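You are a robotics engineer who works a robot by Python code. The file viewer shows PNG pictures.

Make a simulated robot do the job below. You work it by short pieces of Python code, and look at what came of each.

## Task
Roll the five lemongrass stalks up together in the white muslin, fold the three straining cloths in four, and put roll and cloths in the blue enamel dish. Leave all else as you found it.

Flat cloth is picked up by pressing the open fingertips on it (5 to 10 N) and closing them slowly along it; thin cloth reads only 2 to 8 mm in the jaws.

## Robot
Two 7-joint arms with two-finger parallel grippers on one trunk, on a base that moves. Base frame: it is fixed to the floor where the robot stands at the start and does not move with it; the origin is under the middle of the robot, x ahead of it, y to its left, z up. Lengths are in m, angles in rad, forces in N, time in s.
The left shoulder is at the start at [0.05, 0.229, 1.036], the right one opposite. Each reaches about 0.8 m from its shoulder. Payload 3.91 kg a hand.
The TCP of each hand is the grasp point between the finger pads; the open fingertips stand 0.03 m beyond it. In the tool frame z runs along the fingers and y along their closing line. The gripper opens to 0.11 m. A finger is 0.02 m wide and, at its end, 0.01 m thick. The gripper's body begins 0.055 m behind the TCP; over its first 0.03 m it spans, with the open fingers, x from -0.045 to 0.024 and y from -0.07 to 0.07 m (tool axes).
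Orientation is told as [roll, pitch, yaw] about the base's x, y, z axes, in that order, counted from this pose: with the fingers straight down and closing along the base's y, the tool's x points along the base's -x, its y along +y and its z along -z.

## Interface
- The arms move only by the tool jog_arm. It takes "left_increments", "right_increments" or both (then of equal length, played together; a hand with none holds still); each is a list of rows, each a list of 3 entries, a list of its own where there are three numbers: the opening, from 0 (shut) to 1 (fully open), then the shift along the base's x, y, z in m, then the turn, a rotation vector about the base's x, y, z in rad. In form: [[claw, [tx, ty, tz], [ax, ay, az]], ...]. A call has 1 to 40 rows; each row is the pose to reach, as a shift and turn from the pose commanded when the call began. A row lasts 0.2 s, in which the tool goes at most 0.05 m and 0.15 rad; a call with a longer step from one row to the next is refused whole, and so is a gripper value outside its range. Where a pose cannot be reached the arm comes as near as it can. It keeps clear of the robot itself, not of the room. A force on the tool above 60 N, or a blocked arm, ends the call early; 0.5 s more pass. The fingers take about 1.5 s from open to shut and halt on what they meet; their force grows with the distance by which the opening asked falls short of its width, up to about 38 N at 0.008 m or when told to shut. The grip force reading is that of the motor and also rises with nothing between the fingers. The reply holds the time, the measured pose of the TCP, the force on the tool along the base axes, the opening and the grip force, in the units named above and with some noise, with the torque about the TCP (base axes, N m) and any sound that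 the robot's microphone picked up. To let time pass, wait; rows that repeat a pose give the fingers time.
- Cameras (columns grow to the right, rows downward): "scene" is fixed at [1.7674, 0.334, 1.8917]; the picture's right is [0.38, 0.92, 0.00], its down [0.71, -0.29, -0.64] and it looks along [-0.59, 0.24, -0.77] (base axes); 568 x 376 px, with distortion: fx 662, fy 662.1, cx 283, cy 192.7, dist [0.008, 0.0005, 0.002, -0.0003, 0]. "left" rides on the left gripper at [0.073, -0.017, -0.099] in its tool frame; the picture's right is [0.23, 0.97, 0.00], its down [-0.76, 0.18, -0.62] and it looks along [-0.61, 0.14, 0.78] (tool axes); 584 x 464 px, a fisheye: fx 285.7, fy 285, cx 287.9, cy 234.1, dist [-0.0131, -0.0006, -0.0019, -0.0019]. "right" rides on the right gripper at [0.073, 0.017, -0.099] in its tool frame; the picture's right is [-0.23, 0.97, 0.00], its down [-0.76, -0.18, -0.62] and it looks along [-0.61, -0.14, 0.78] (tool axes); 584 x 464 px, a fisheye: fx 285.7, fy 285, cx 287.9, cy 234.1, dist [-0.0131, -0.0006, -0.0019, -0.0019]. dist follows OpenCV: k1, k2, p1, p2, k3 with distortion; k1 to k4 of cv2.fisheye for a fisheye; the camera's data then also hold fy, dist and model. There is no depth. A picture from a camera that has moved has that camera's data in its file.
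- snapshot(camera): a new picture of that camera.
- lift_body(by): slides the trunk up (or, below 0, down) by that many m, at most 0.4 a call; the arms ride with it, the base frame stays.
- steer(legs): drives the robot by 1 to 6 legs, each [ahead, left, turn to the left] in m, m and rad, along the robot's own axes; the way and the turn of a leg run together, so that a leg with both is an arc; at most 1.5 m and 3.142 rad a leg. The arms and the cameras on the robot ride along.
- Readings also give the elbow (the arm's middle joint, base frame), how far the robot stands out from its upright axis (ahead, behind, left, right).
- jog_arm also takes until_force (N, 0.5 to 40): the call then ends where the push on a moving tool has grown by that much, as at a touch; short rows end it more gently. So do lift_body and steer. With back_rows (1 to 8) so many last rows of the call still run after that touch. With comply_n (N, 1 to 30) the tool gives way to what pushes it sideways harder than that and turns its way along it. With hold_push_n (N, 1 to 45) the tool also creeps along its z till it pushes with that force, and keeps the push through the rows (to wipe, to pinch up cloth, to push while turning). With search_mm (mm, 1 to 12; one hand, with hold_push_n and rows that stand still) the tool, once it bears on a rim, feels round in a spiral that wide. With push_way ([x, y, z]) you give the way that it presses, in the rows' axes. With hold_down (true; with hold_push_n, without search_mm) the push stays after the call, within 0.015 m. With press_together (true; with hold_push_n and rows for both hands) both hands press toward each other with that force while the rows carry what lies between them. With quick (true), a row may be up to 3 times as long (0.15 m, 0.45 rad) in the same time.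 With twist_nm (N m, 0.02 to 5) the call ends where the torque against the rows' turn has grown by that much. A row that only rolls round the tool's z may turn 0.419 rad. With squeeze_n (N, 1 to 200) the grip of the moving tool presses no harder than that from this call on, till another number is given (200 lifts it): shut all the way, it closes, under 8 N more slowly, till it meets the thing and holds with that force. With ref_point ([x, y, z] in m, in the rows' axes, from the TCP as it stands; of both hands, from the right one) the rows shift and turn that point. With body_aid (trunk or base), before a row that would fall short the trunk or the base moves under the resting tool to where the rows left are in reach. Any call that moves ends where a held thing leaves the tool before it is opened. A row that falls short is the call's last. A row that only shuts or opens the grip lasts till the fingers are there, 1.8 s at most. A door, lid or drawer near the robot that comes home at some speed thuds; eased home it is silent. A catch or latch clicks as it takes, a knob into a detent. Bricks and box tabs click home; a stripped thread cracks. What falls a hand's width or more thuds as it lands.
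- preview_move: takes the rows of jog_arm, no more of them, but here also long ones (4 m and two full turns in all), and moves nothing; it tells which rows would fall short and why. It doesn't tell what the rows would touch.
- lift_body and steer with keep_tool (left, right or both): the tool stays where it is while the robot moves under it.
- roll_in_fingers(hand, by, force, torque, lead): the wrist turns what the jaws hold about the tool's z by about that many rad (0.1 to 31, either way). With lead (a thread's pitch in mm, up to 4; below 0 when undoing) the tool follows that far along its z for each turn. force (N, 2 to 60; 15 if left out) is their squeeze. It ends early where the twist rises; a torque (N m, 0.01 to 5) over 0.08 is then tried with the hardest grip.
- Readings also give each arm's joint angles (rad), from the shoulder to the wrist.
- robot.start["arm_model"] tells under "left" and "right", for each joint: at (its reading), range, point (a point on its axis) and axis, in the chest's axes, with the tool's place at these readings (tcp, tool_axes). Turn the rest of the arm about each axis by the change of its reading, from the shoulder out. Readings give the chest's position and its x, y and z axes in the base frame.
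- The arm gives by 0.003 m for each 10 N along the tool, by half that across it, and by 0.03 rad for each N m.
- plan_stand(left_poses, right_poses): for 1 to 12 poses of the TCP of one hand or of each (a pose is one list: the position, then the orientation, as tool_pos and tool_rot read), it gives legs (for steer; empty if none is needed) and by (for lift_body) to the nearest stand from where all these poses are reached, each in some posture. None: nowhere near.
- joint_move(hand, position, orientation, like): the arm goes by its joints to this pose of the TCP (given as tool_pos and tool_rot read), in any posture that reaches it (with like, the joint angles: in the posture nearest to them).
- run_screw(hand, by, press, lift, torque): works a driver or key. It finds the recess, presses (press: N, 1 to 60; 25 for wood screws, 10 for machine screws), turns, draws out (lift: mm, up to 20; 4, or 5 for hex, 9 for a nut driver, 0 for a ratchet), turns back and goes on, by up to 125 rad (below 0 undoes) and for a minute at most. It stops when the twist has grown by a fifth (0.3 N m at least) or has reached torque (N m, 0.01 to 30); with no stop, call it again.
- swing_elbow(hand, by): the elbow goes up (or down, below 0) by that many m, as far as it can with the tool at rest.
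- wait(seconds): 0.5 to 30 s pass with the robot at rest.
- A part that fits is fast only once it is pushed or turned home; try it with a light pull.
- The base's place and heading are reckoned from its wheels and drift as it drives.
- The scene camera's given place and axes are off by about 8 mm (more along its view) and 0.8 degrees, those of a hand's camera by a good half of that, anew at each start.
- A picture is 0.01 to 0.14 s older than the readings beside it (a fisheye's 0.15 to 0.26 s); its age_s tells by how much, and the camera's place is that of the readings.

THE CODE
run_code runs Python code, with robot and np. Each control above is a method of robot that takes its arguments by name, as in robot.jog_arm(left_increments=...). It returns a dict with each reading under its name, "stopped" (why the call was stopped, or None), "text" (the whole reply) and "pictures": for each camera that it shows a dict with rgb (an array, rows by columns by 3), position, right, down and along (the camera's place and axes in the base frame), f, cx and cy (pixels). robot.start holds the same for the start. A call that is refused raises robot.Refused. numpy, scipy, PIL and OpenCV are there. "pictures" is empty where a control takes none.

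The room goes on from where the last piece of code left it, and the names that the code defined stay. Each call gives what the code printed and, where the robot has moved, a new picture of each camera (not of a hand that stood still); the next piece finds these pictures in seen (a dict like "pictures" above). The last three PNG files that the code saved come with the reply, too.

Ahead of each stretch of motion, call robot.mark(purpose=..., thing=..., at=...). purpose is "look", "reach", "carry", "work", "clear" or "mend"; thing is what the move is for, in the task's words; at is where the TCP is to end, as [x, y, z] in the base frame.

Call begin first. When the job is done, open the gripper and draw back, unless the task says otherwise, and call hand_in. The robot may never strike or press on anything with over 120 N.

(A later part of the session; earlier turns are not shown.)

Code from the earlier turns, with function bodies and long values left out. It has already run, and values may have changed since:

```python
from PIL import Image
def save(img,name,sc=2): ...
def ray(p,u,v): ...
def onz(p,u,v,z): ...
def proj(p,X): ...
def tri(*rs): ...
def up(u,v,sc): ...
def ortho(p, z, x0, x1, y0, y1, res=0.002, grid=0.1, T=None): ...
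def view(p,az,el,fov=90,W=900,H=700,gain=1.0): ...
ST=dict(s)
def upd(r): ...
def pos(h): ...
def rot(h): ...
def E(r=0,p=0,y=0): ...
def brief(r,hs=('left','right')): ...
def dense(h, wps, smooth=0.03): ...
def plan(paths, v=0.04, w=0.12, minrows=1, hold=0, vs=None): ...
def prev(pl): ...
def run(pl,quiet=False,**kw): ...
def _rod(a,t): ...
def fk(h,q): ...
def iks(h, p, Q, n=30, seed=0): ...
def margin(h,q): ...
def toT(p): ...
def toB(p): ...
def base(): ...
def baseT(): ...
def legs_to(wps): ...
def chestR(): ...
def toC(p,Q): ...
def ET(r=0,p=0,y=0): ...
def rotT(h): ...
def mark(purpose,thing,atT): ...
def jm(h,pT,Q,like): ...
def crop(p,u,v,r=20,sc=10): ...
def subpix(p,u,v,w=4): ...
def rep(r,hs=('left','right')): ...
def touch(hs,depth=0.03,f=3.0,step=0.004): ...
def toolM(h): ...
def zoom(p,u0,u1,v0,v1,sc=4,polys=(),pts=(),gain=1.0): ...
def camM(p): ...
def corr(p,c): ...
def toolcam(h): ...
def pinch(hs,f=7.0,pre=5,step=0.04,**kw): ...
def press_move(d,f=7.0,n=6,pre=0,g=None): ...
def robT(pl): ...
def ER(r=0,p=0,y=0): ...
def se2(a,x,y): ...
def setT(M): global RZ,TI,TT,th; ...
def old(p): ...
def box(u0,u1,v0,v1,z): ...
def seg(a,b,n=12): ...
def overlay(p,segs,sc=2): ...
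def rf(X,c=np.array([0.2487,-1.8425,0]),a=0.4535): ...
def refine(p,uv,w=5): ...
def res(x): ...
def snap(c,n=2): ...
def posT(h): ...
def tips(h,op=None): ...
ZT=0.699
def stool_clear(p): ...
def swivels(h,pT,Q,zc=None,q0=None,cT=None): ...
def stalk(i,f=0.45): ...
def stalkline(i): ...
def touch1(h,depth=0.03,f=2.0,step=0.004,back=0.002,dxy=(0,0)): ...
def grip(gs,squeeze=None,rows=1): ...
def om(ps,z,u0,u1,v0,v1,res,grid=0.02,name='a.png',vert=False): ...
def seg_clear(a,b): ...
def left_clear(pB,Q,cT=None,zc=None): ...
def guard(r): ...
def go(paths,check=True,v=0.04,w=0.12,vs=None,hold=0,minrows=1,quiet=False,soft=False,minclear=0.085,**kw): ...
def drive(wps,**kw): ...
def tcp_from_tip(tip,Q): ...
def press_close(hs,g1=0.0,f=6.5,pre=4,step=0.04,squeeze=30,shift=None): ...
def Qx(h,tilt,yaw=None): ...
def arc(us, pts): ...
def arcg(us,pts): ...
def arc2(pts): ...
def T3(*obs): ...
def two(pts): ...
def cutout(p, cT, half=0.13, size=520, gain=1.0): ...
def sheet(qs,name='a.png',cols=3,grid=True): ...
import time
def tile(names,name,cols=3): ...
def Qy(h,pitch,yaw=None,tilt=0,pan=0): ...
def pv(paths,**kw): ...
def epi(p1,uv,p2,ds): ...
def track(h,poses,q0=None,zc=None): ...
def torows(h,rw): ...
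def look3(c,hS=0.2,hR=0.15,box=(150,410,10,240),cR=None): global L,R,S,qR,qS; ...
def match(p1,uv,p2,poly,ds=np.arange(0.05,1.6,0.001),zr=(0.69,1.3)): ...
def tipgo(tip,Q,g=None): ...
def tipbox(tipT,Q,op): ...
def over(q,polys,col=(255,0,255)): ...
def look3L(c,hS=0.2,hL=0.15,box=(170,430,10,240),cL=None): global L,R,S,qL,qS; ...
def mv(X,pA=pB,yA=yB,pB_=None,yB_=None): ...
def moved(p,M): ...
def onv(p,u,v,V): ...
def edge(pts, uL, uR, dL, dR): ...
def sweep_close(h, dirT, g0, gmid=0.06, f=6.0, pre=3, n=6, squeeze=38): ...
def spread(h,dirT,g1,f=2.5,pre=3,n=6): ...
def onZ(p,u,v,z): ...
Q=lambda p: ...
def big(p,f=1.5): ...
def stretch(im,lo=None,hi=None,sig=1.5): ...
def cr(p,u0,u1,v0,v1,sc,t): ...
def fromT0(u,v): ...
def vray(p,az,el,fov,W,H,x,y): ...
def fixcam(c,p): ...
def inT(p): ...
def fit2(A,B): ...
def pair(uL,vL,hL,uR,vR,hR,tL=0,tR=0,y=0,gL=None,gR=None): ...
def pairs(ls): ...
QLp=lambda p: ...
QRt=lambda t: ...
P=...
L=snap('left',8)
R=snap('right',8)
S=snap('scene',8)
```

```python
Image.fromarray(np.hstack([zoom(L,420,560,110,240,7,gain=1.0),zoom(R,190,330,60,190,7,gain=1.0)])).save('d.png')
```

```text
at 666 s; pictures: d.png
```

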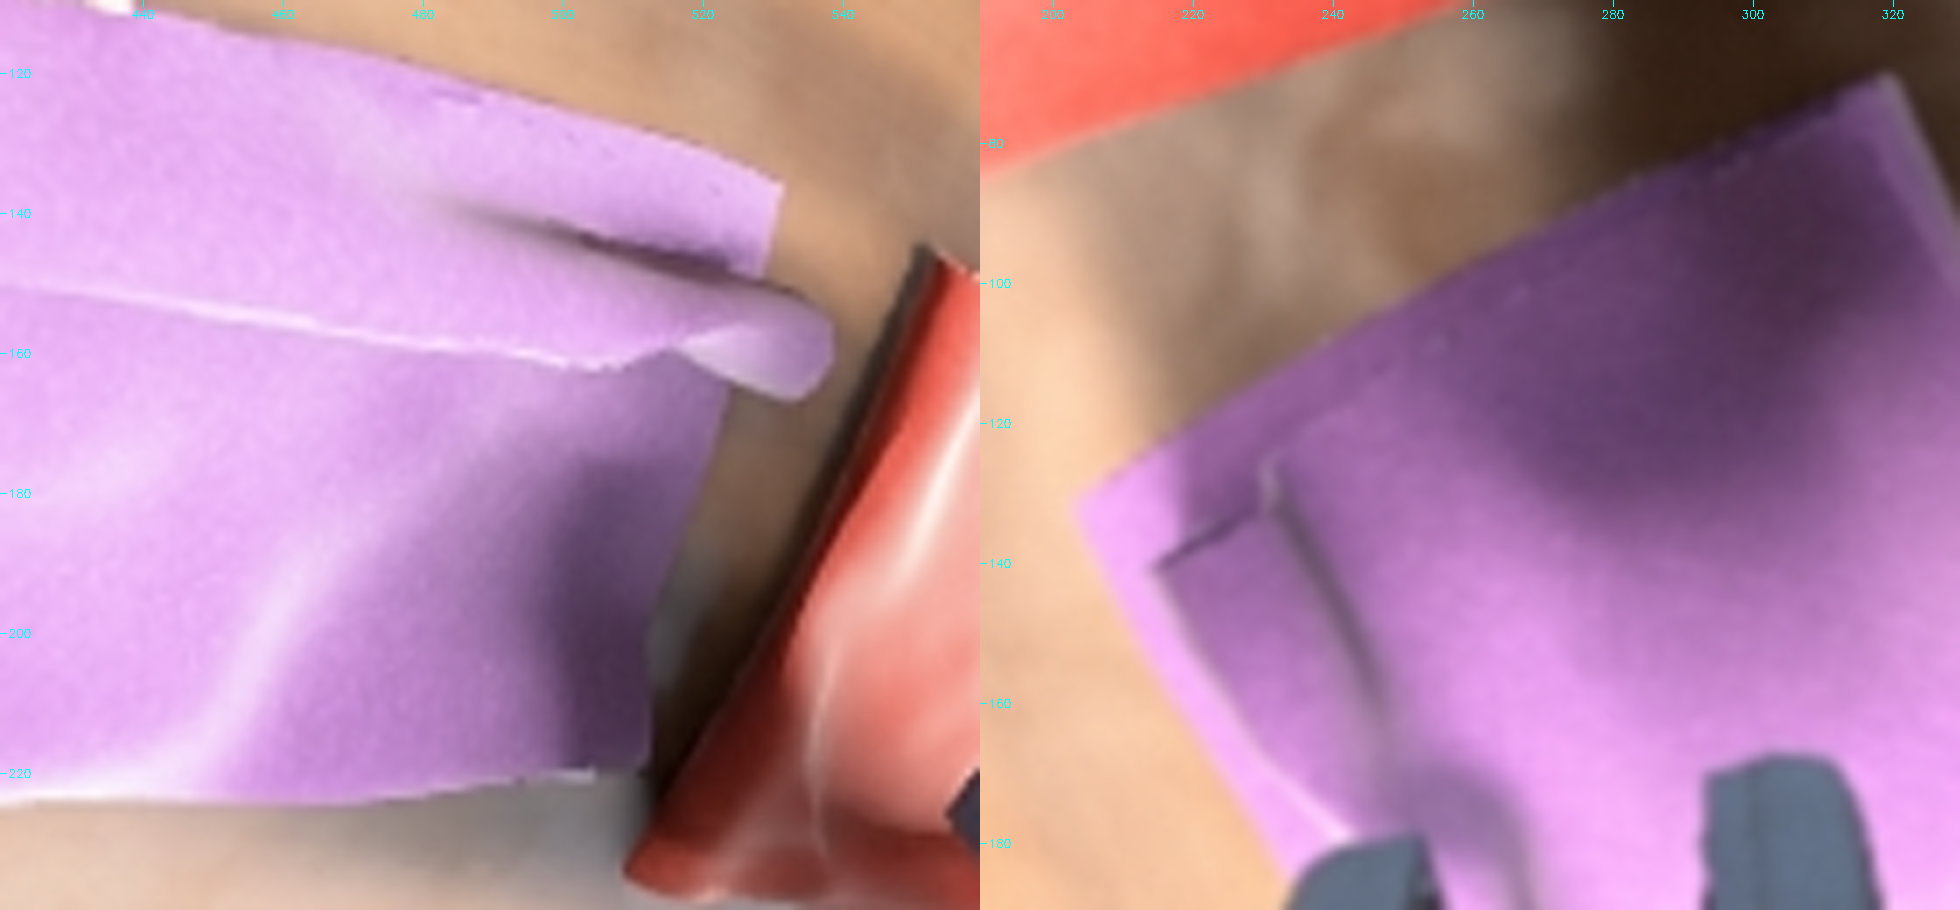

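```python
print(T3((L,538,158),(R,214,141)),T3((L,532,136),(R,203,131)))
Qs=ET(y=189)
mark('mend','straining cloth (purple): smooth the pleat',(0.714,0.158,0.733))
r=go({'right':[((0.712,0.1785,0.775),Qs,0.25),((0.712,0.1785,0.738),Qs,0.25)]},vs=[0.025,0.015])
R1_=snap('right',3)
r=spread('right',(0.16,-0.987),0.62,f=3.0,pre=4,n=7)
R=snap('right',4);L=snap('left',4)
Image.fromarray(np.hstack([zoom(p,160,460,60,300,3,gain=1.2) for p in(R1_,R)])).save('a.png')
om([L,R],ZT+0.004,0.43,0.79,0.0,0.24,0.0004,0.02,'b.png')
```

```text
(array([0.7255, 0.1869, 0.7232]), array([0.0007, 0.0007])) (array([0.7309, 0.203 , 0.6976]), array([0.0004, 0.0004]))
t=667.8 stopped=None
  right [0.7117 0.1777 0.7373] [   0.2    0.3 -170.9] F [0.6, -0.5, 0.5] open 0.0258 gf 0.0
  # stops so far: 2
  elbows [ 0.3365 -0.1309  1.0812] [0.9426 0.0047 1.0231]
t=670.3 stopped=None
  right [0.7151 0.1584 0.7328] [  -0.1    0.4 -171.1] F [-0.4, 0.2, 2.9] open 0.0678 gf 0.1
  # stops so far: 2
at 671 s; pictures: scene, right, a.png, b.png
```

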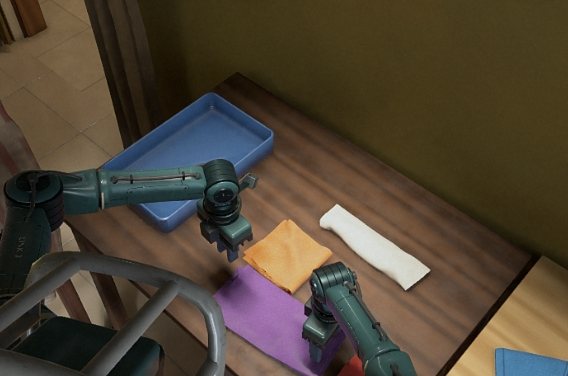

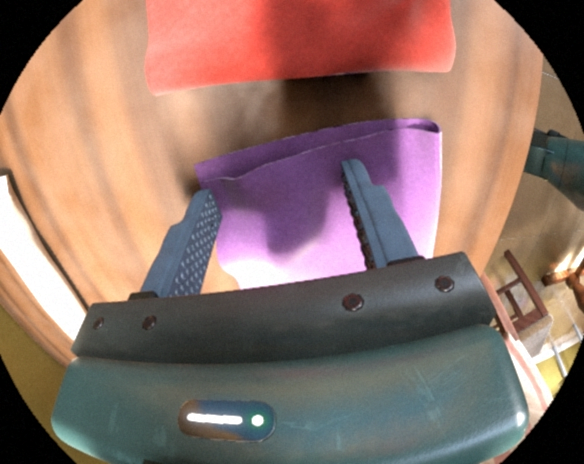

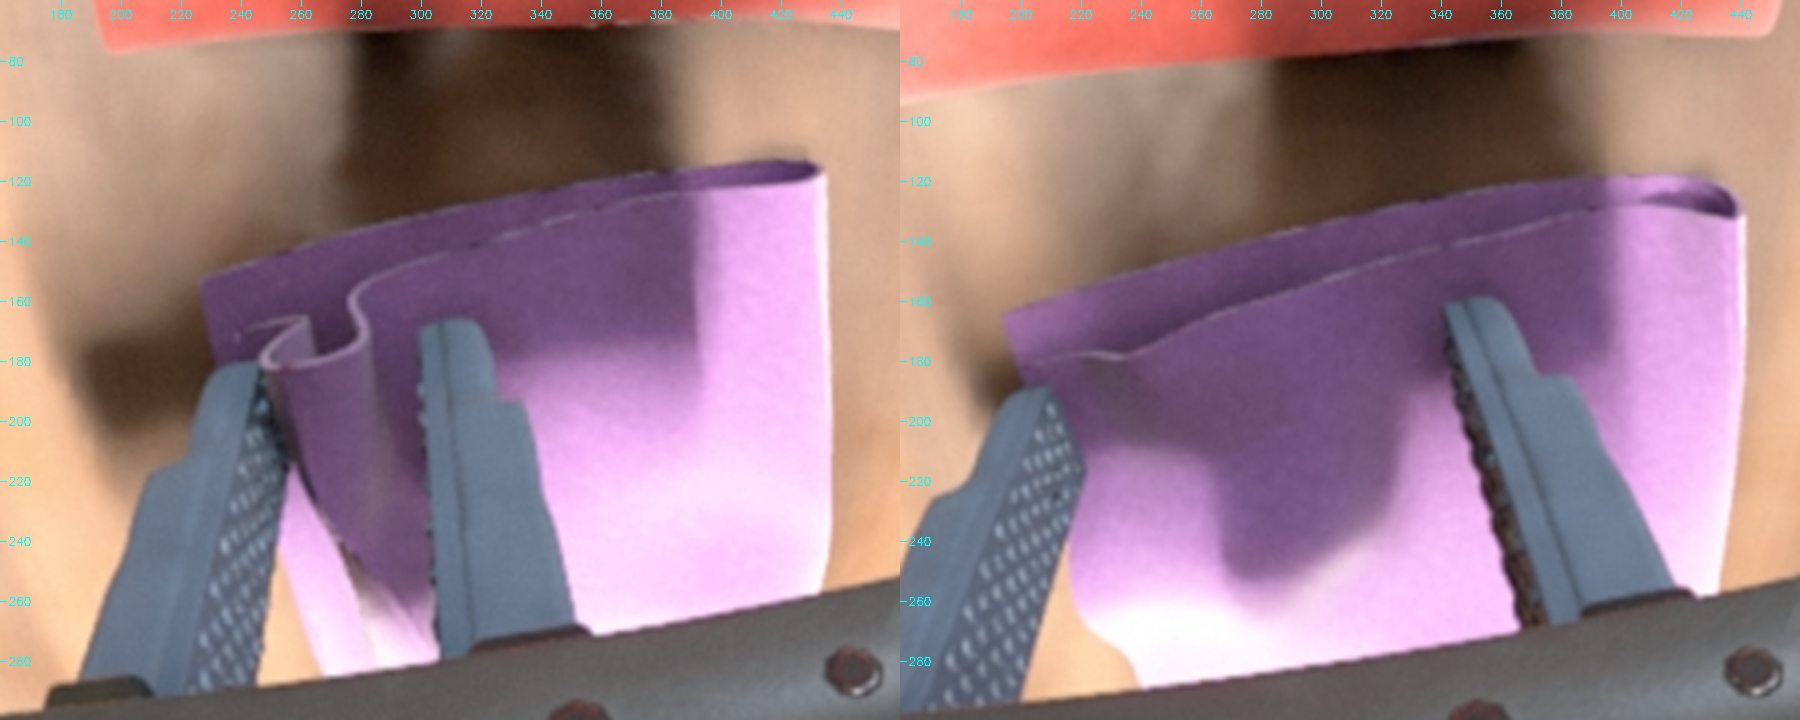

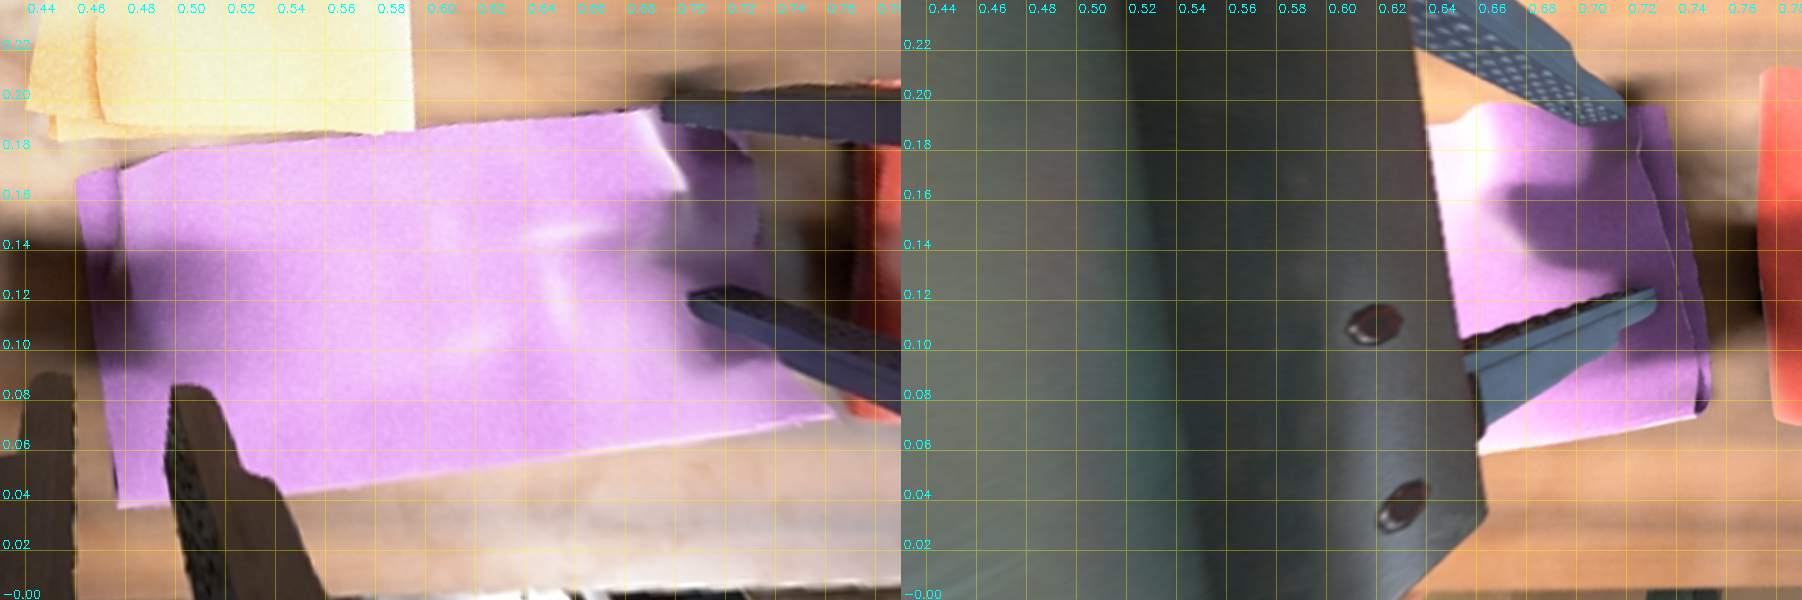

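```python
AX=np.array([np.cos(np.radians(7)),np.sin(np.radians(7)),0]); E0=np.array([0.467,0.114,ZT])
QF=lambda p:Qy('left',p,-90,pan=7)
def sp(s,z,p,g=None): return tipgo(E0+AX*s+[0,0,z],QF(p),g)
mark('reach','straining cloth (purple): short side',(0.482,0.116,0.735))
P={'right':[((0.716,0.158,0.775),Qs,0.62),((0.85,0.13,0.86),ET(y=184),0.45),((0.99,0.10,0.93),ET(y=180),0.3)],
   'left':[sp(0.007,0.085,-1,0.25),sp(0.012,0.06,-3,0.33),sp(0.015,0.035,-4,0.33)]}
pv(P,v=0.04)
r=go(P,vs=[0.025,0.045,0.045],hold=1)
L=snap('left',5);S=snap('scene',4)
om([L,S],ZT+0.003,0.43,0.79,0.0,0.24,0.0004,0.02,'b.png')
Image.fromarray(zoom(L,180,420,60,300,4,gain=1.2,polys=tipbox(E0+AX*0.015+[0,0,0.002],QF(-4),0.0363))).save('a.png')
```

```text
11 rows; clear 0.1256615374741945 | every row is in reach
t=673.0 stopped=None
  right [0.9901 0.0998 0.9298] [   0.3   -0.2 -179.8] F [0.4, -0.5, -0.2] open 0.0328 gf 0.2
  left [0.4802 0.1161 0.7633] [  4.    0.  -82.8] F [0.0, -0.7, -1.4] open 0.0344 gf 0.1
  # stops so far: 2
  elbows [ 0.3382 -0.137   1.0549] [ 1.2561 -0.0513  1.1279]
at 673 s; pictures: scene, right, left, b.png, a.png
```

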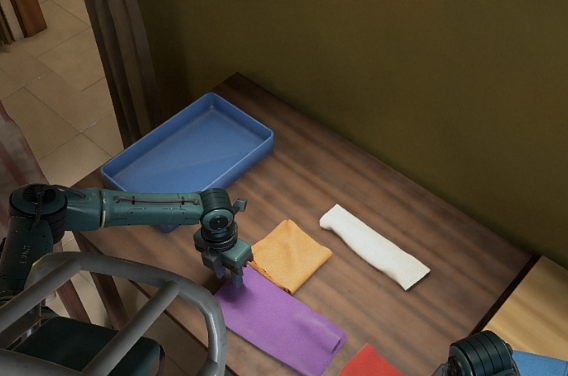

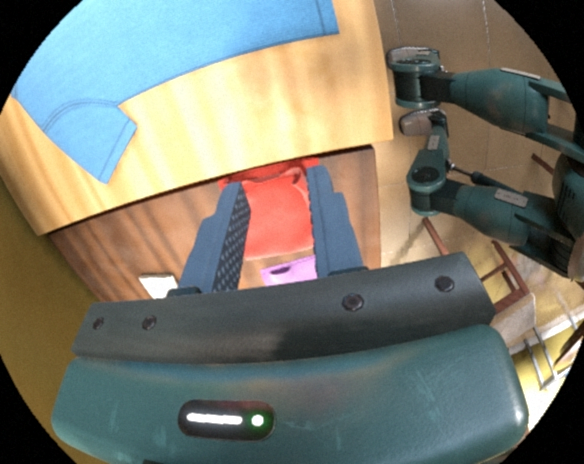

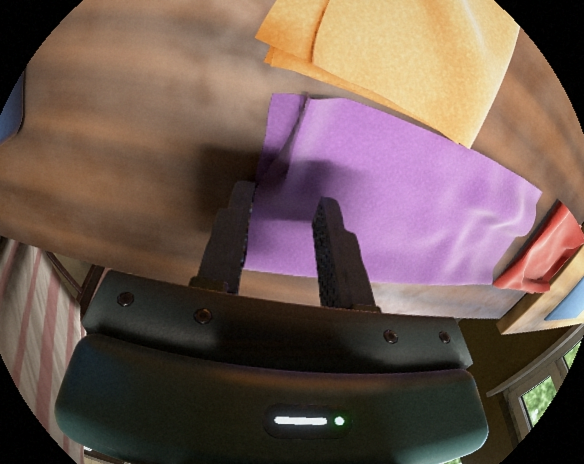

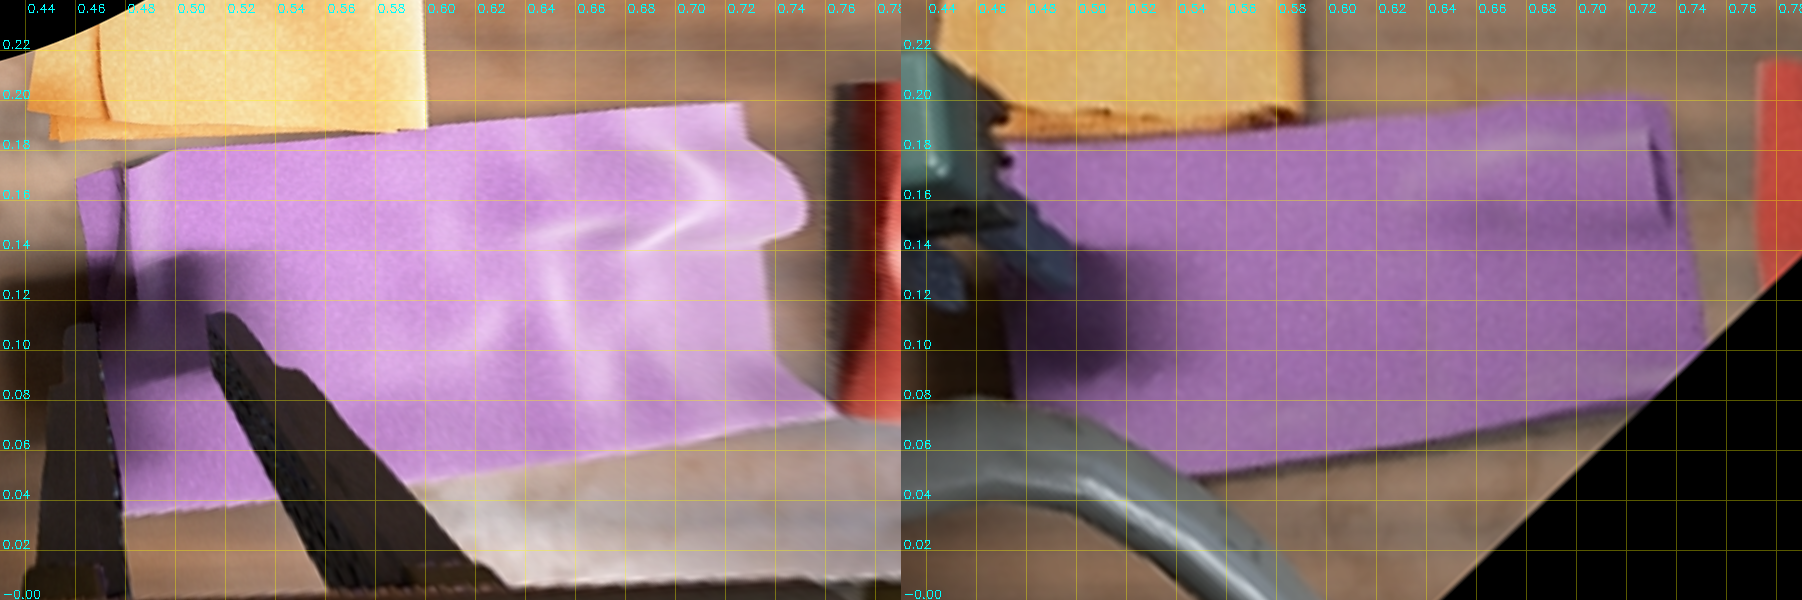

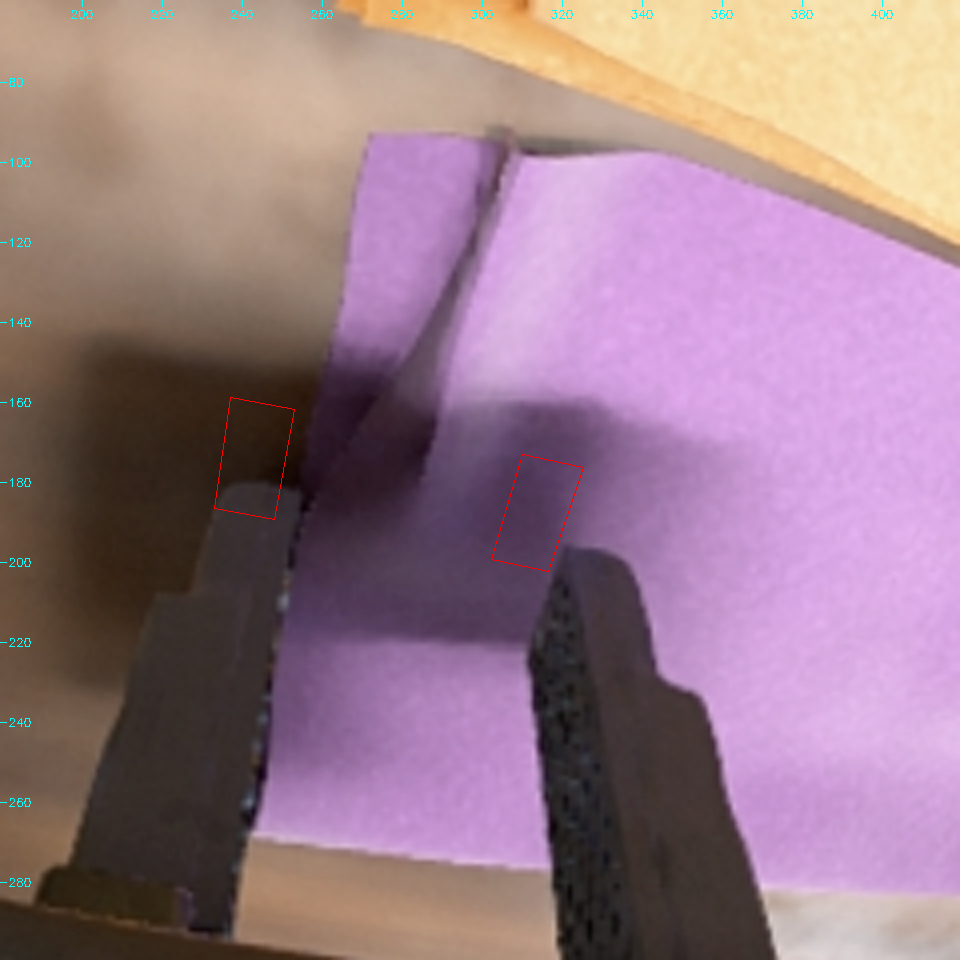

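```python
r=go({'left':[sp(0.0155,0.0075,-4,0.33)]},v=0.012)
r=sweep_close('left',AX[:2],0.33,pre=2)
mark('work','straining cloth (purple): second fold',(0.725,0.145,0.748))
r=go({'left':[sp(0.035,0.027,-3),sp(0.053,0.057,0)]},v=0.014)
L=snap('left',3); S=snap('scene',3)
Image.fromarray(np.hstack([zoom(L,150,470,40,320,3,gain=1.2),zoom(S,200,368,208,376,5,gain=1.5)])).save('a.png')
```

```text
t=674.1 stopped=None
  left [0.4808 0.1147 0.7365] [  4.   -0.1 -83.3] F [-0.2, -0.4, -1.3] open 0.0344 gf 0.0
  # stops so far: 2
  elbows [ 0.3436 -0.1347  1.0419] [ 1.2555 -0.0506  1.128 ]
t=676.3 stopped=None
  left [0.4947 0.1183 0.7346] [  4.1   0.4 -83.1] F [-1.3, -2.0, 6.2] open 0.005 gf 23.5
  # stops so far: 2
t=678.0 stopped=None
  left [0.5203 0.1192 0.7819] [  0.   -0.3 -83.2] F [-0.3, -0.8, -1.5] open 0.0042 gf 38.3
  # stops so far: 2
  elbows [ 0.355  -0.1157  1.057 ] [ 1.2555 -0.0506  1.128 ]
at 678 s; pictures: scene, left, a.png
```

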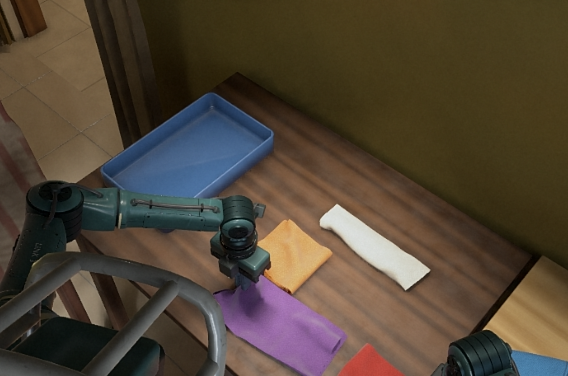

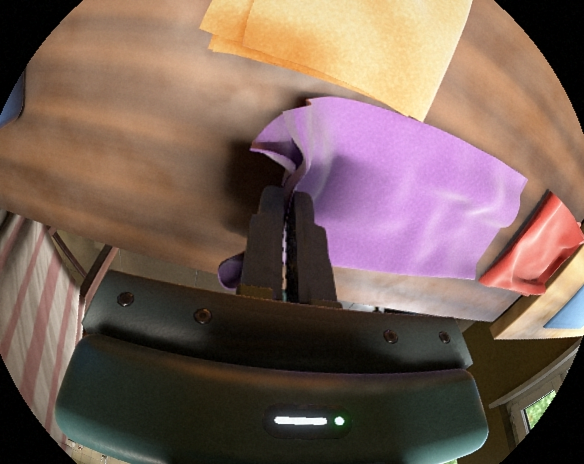

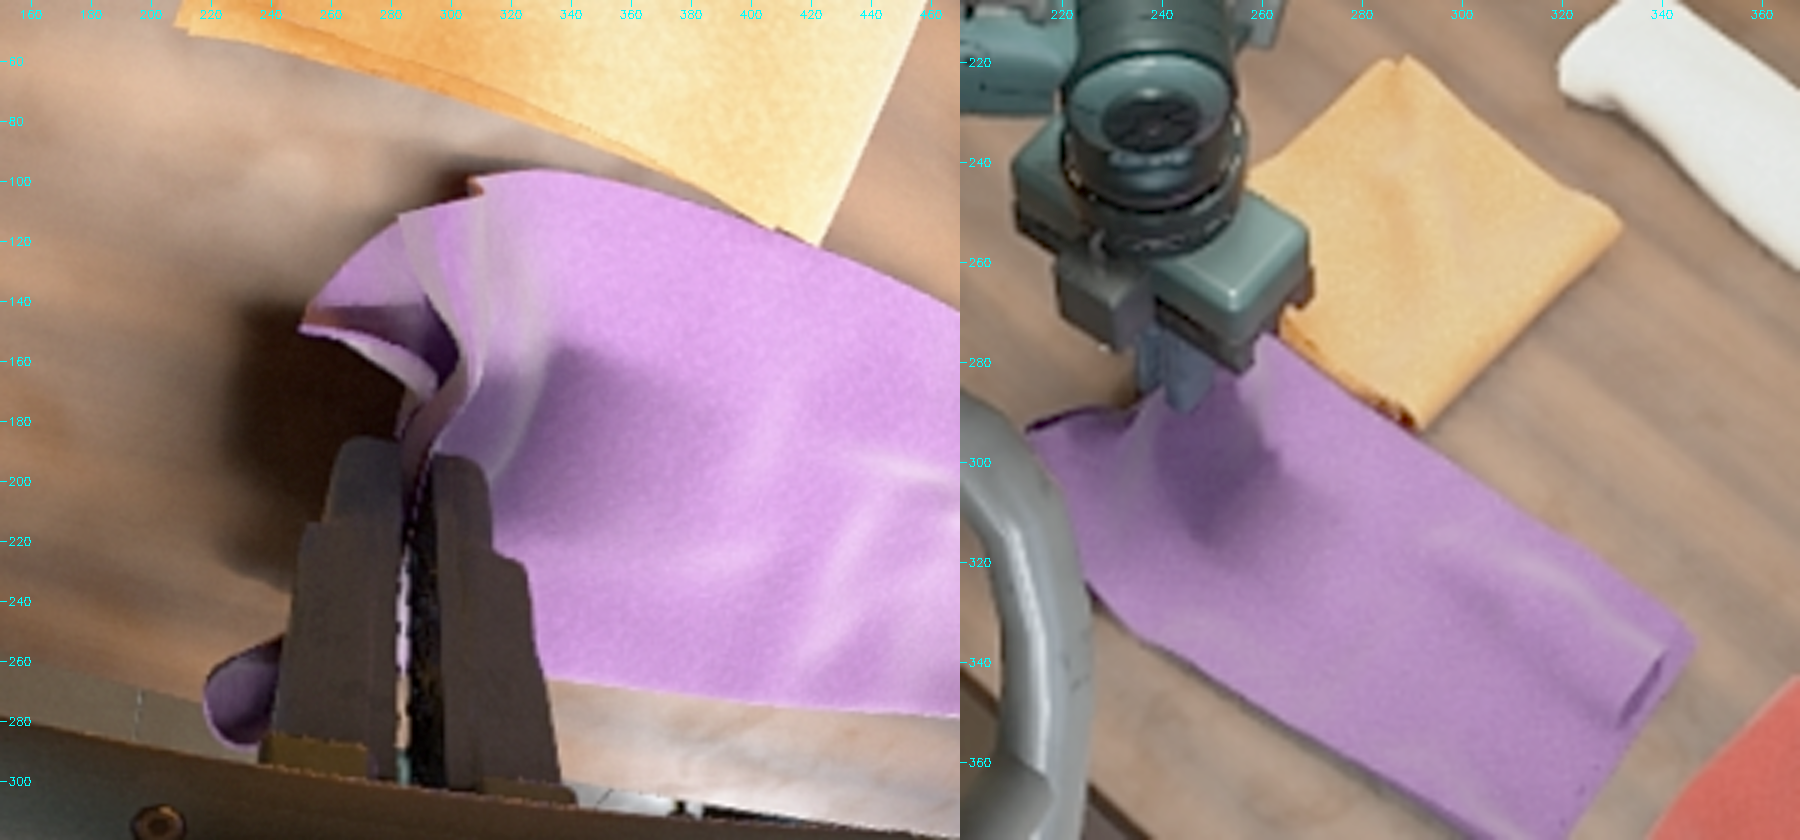

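```python
P={'left':[sp(s,z,p) for s,z,p in((0.095,0.089,4),(0.142,0.099,11),(0.19,0.083,19),(0.224,0.054,25),(0.242,0.027,28))]}
pv(P,v=0.022)
r=go(P,v=0.022,hold=1)
L=snap('left',4); S=snap('scene',3); R=snap('right',3)
Image.fromarray(np.hstack([zoom(L,110,430,40,320,3,gain=1.2),zoom(S,220,388,208,376,5,gain=1.5)])).save('a.png')
om([L],ZT+0.005,0.55,0.81,0.0,0.24,0.0004,0.02,'b.png')
```

```text
13 rows; clear 0.1593305188296302 | every row is in reach
t=681.3 stopped=None
  left [0.721  0.1451 0.7526] [-28.1   0.1 -83.2] F [-0.6, -0.3, -1.9] open 0.0042 gf 37.8
  # stops so far: 2
  elbows [ 0.5903 -0.0205  1.027 ] [ 1.2555 -0.0506  1.128 ]
at 681 s; pictures: scene, left, a.png, b.png
```

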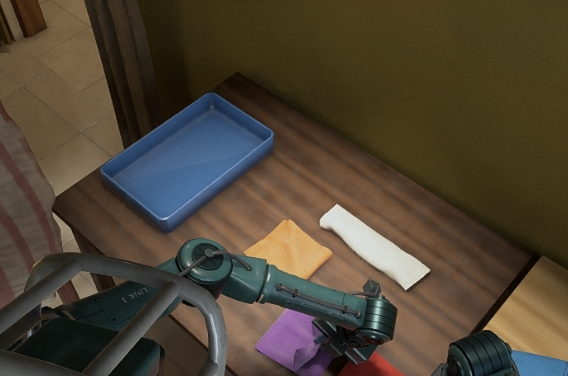

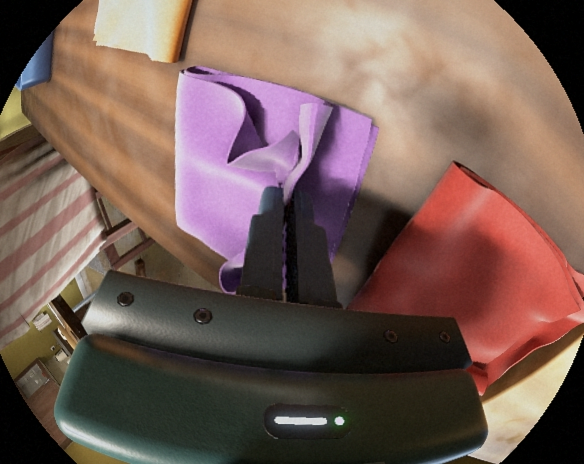

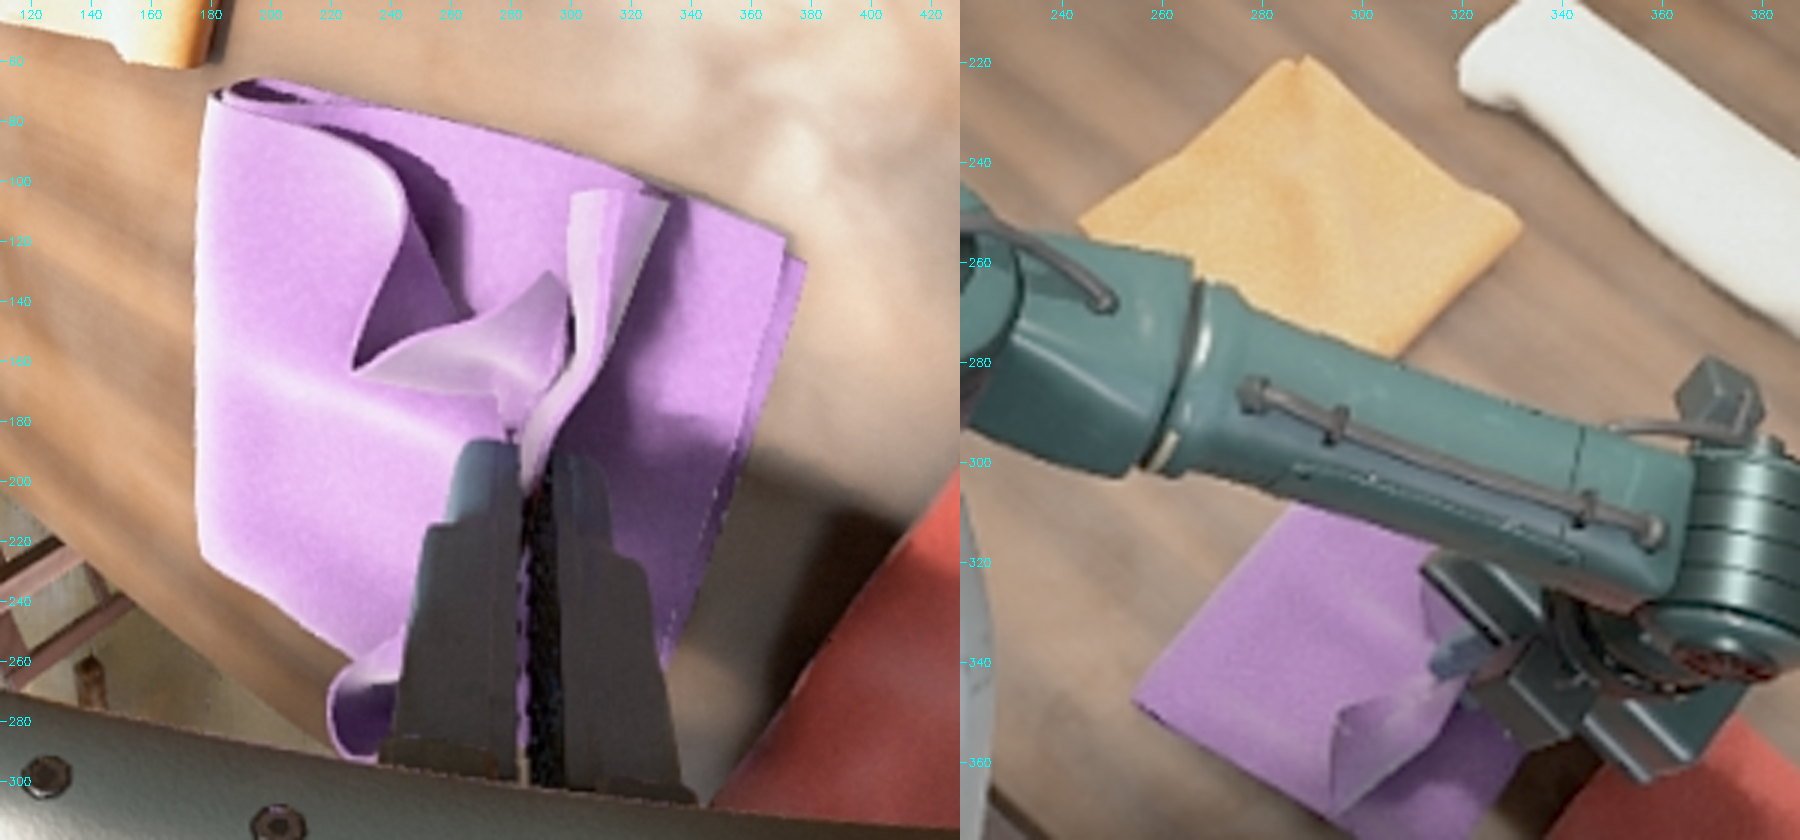

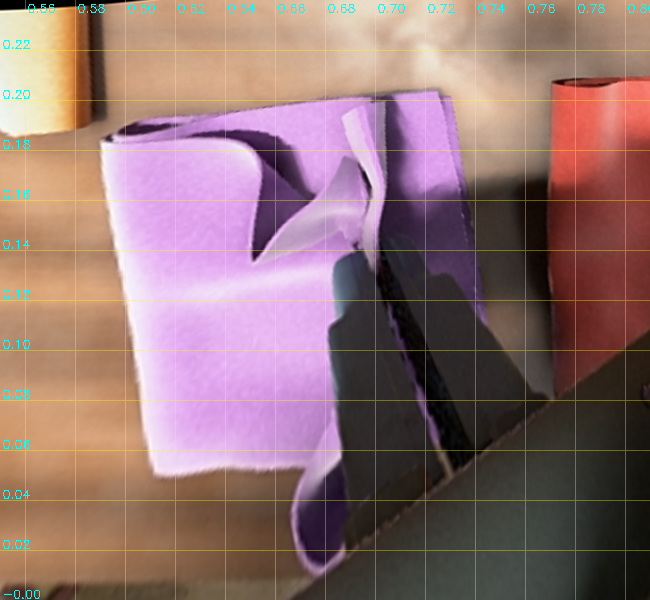

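```python
mark('clear','straining cloth (purple)',(0.67,0.14,0.85))
P={'left':[sp(s,z,p,0.17) for s,z,p in((0.245,0.025,26),(0.257,0.021,14),(0.274,0.022,2),(0.288,0.028,0),(0.285,0.06,0),(0.20,0.12,0))]}
pv(P,v=0.02,w=0.08)
r=go(P,vs=[0.002,0.012,0.012,0.012,0.02,0.03],w=0.08,hold=1)
time.sleep(1.0)
L=snap('left',5); S=snap('scene',3); R=snap('right',3)
Image.fromarray(np.hstack([zoom(L,160,440,20,270,4,gain=1.1),zoom(S,230,380,226,376,6,gain=1.5)[:1000]]) if False else zoom(L,160,440,20,270,4,gain=1.1)).save('a.png')
om([L,S],ZT+0.006,0.55,0.81,0.0,0.24,0.0003,0.02,'b.png')
```

```text
15 rows; clear 0.24805236739739087 | every row is in reach
t=684.7 stopped=None
  left [0.6653 0.1382 0.8491] [  0.1   0.  -82.6] F [-0.3, -0.6, -1.5] open 0.0182 gf 0.1
  # stops so far: 2
  elbows [ 0.4323 -0.0496  1.0709] [ 1.2556 -0.0507  1.129 ]
at 685 s; pictures: scene, left, a.png, b.png
```

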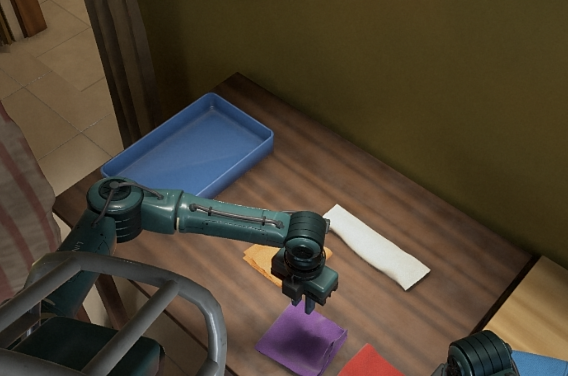

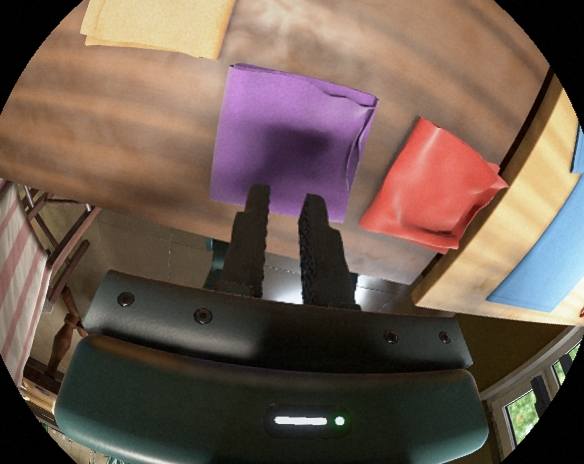

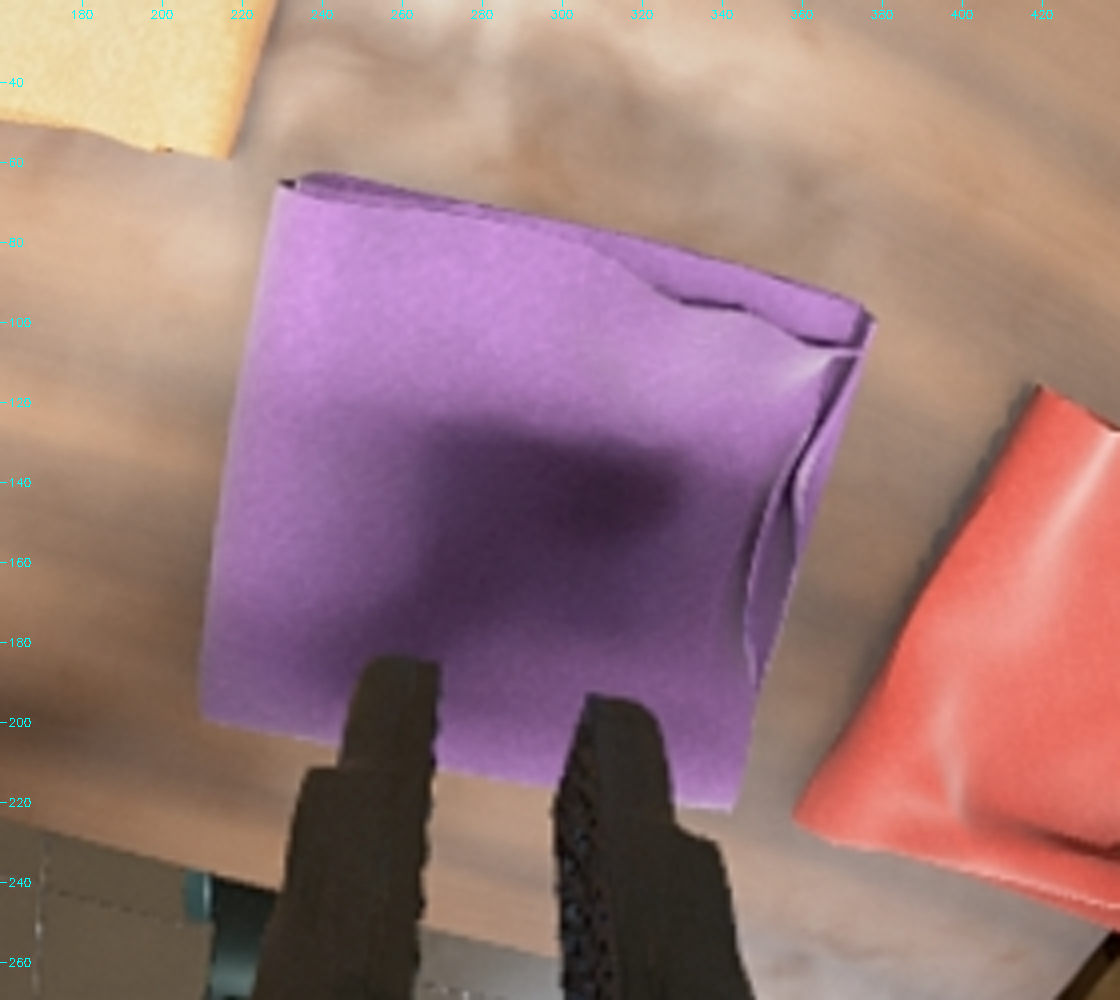

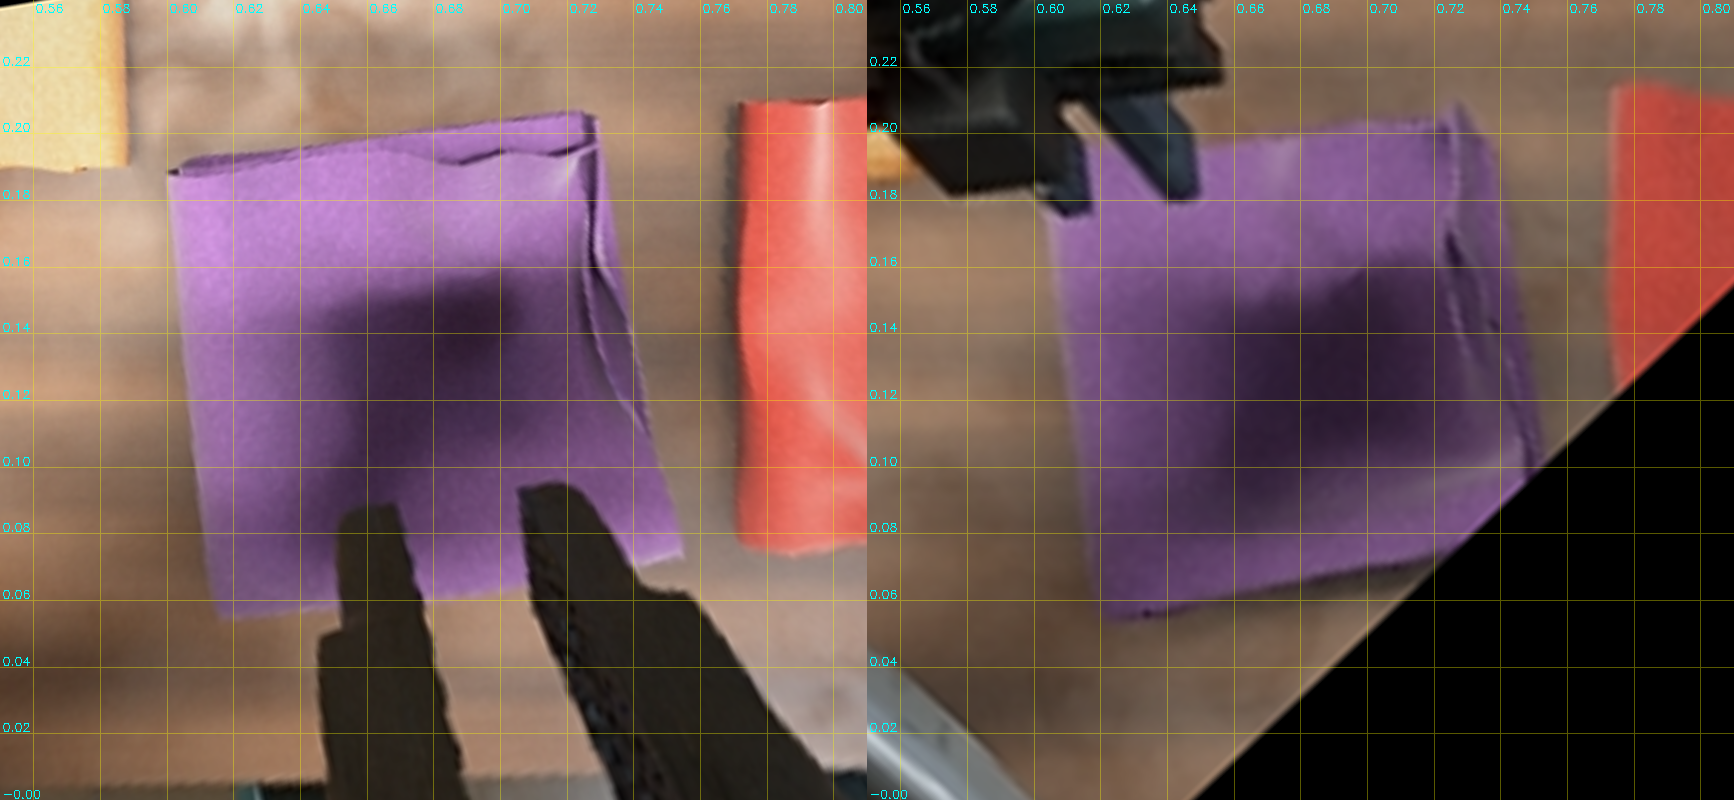

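```python
import inspect, linecache
S=snap('scene',4); L=snap('left',2)
Image.fromarray(S['rgb'].astype(np.uint8)).resize((1136,752),Image.LANCZOS).save('s.png')
om([S],ZT,-0.1,1.0,-0.1,0.7,0.001,grid=0.05,name='a.png')
Image.fromarray(L['rgb'].astype(np.uint8)).resize((1168,928),Image.LANCZOS).save('l.png')
print(baseT(),posT('left'),rotT('left'),posT('right'),ST['chest position'])
```

```text
(array([ 0.8123, -0.3449]), np.float64(95.42631204960983)) [0.6653 0.1382 0.8491] [  0.1146   0.     -82.649 ] [0.9897 0.0998 0.9291] [1.2287, 0.2065, 1.1256]
at 685 s; pictures: s.png, a.png, l.png
```

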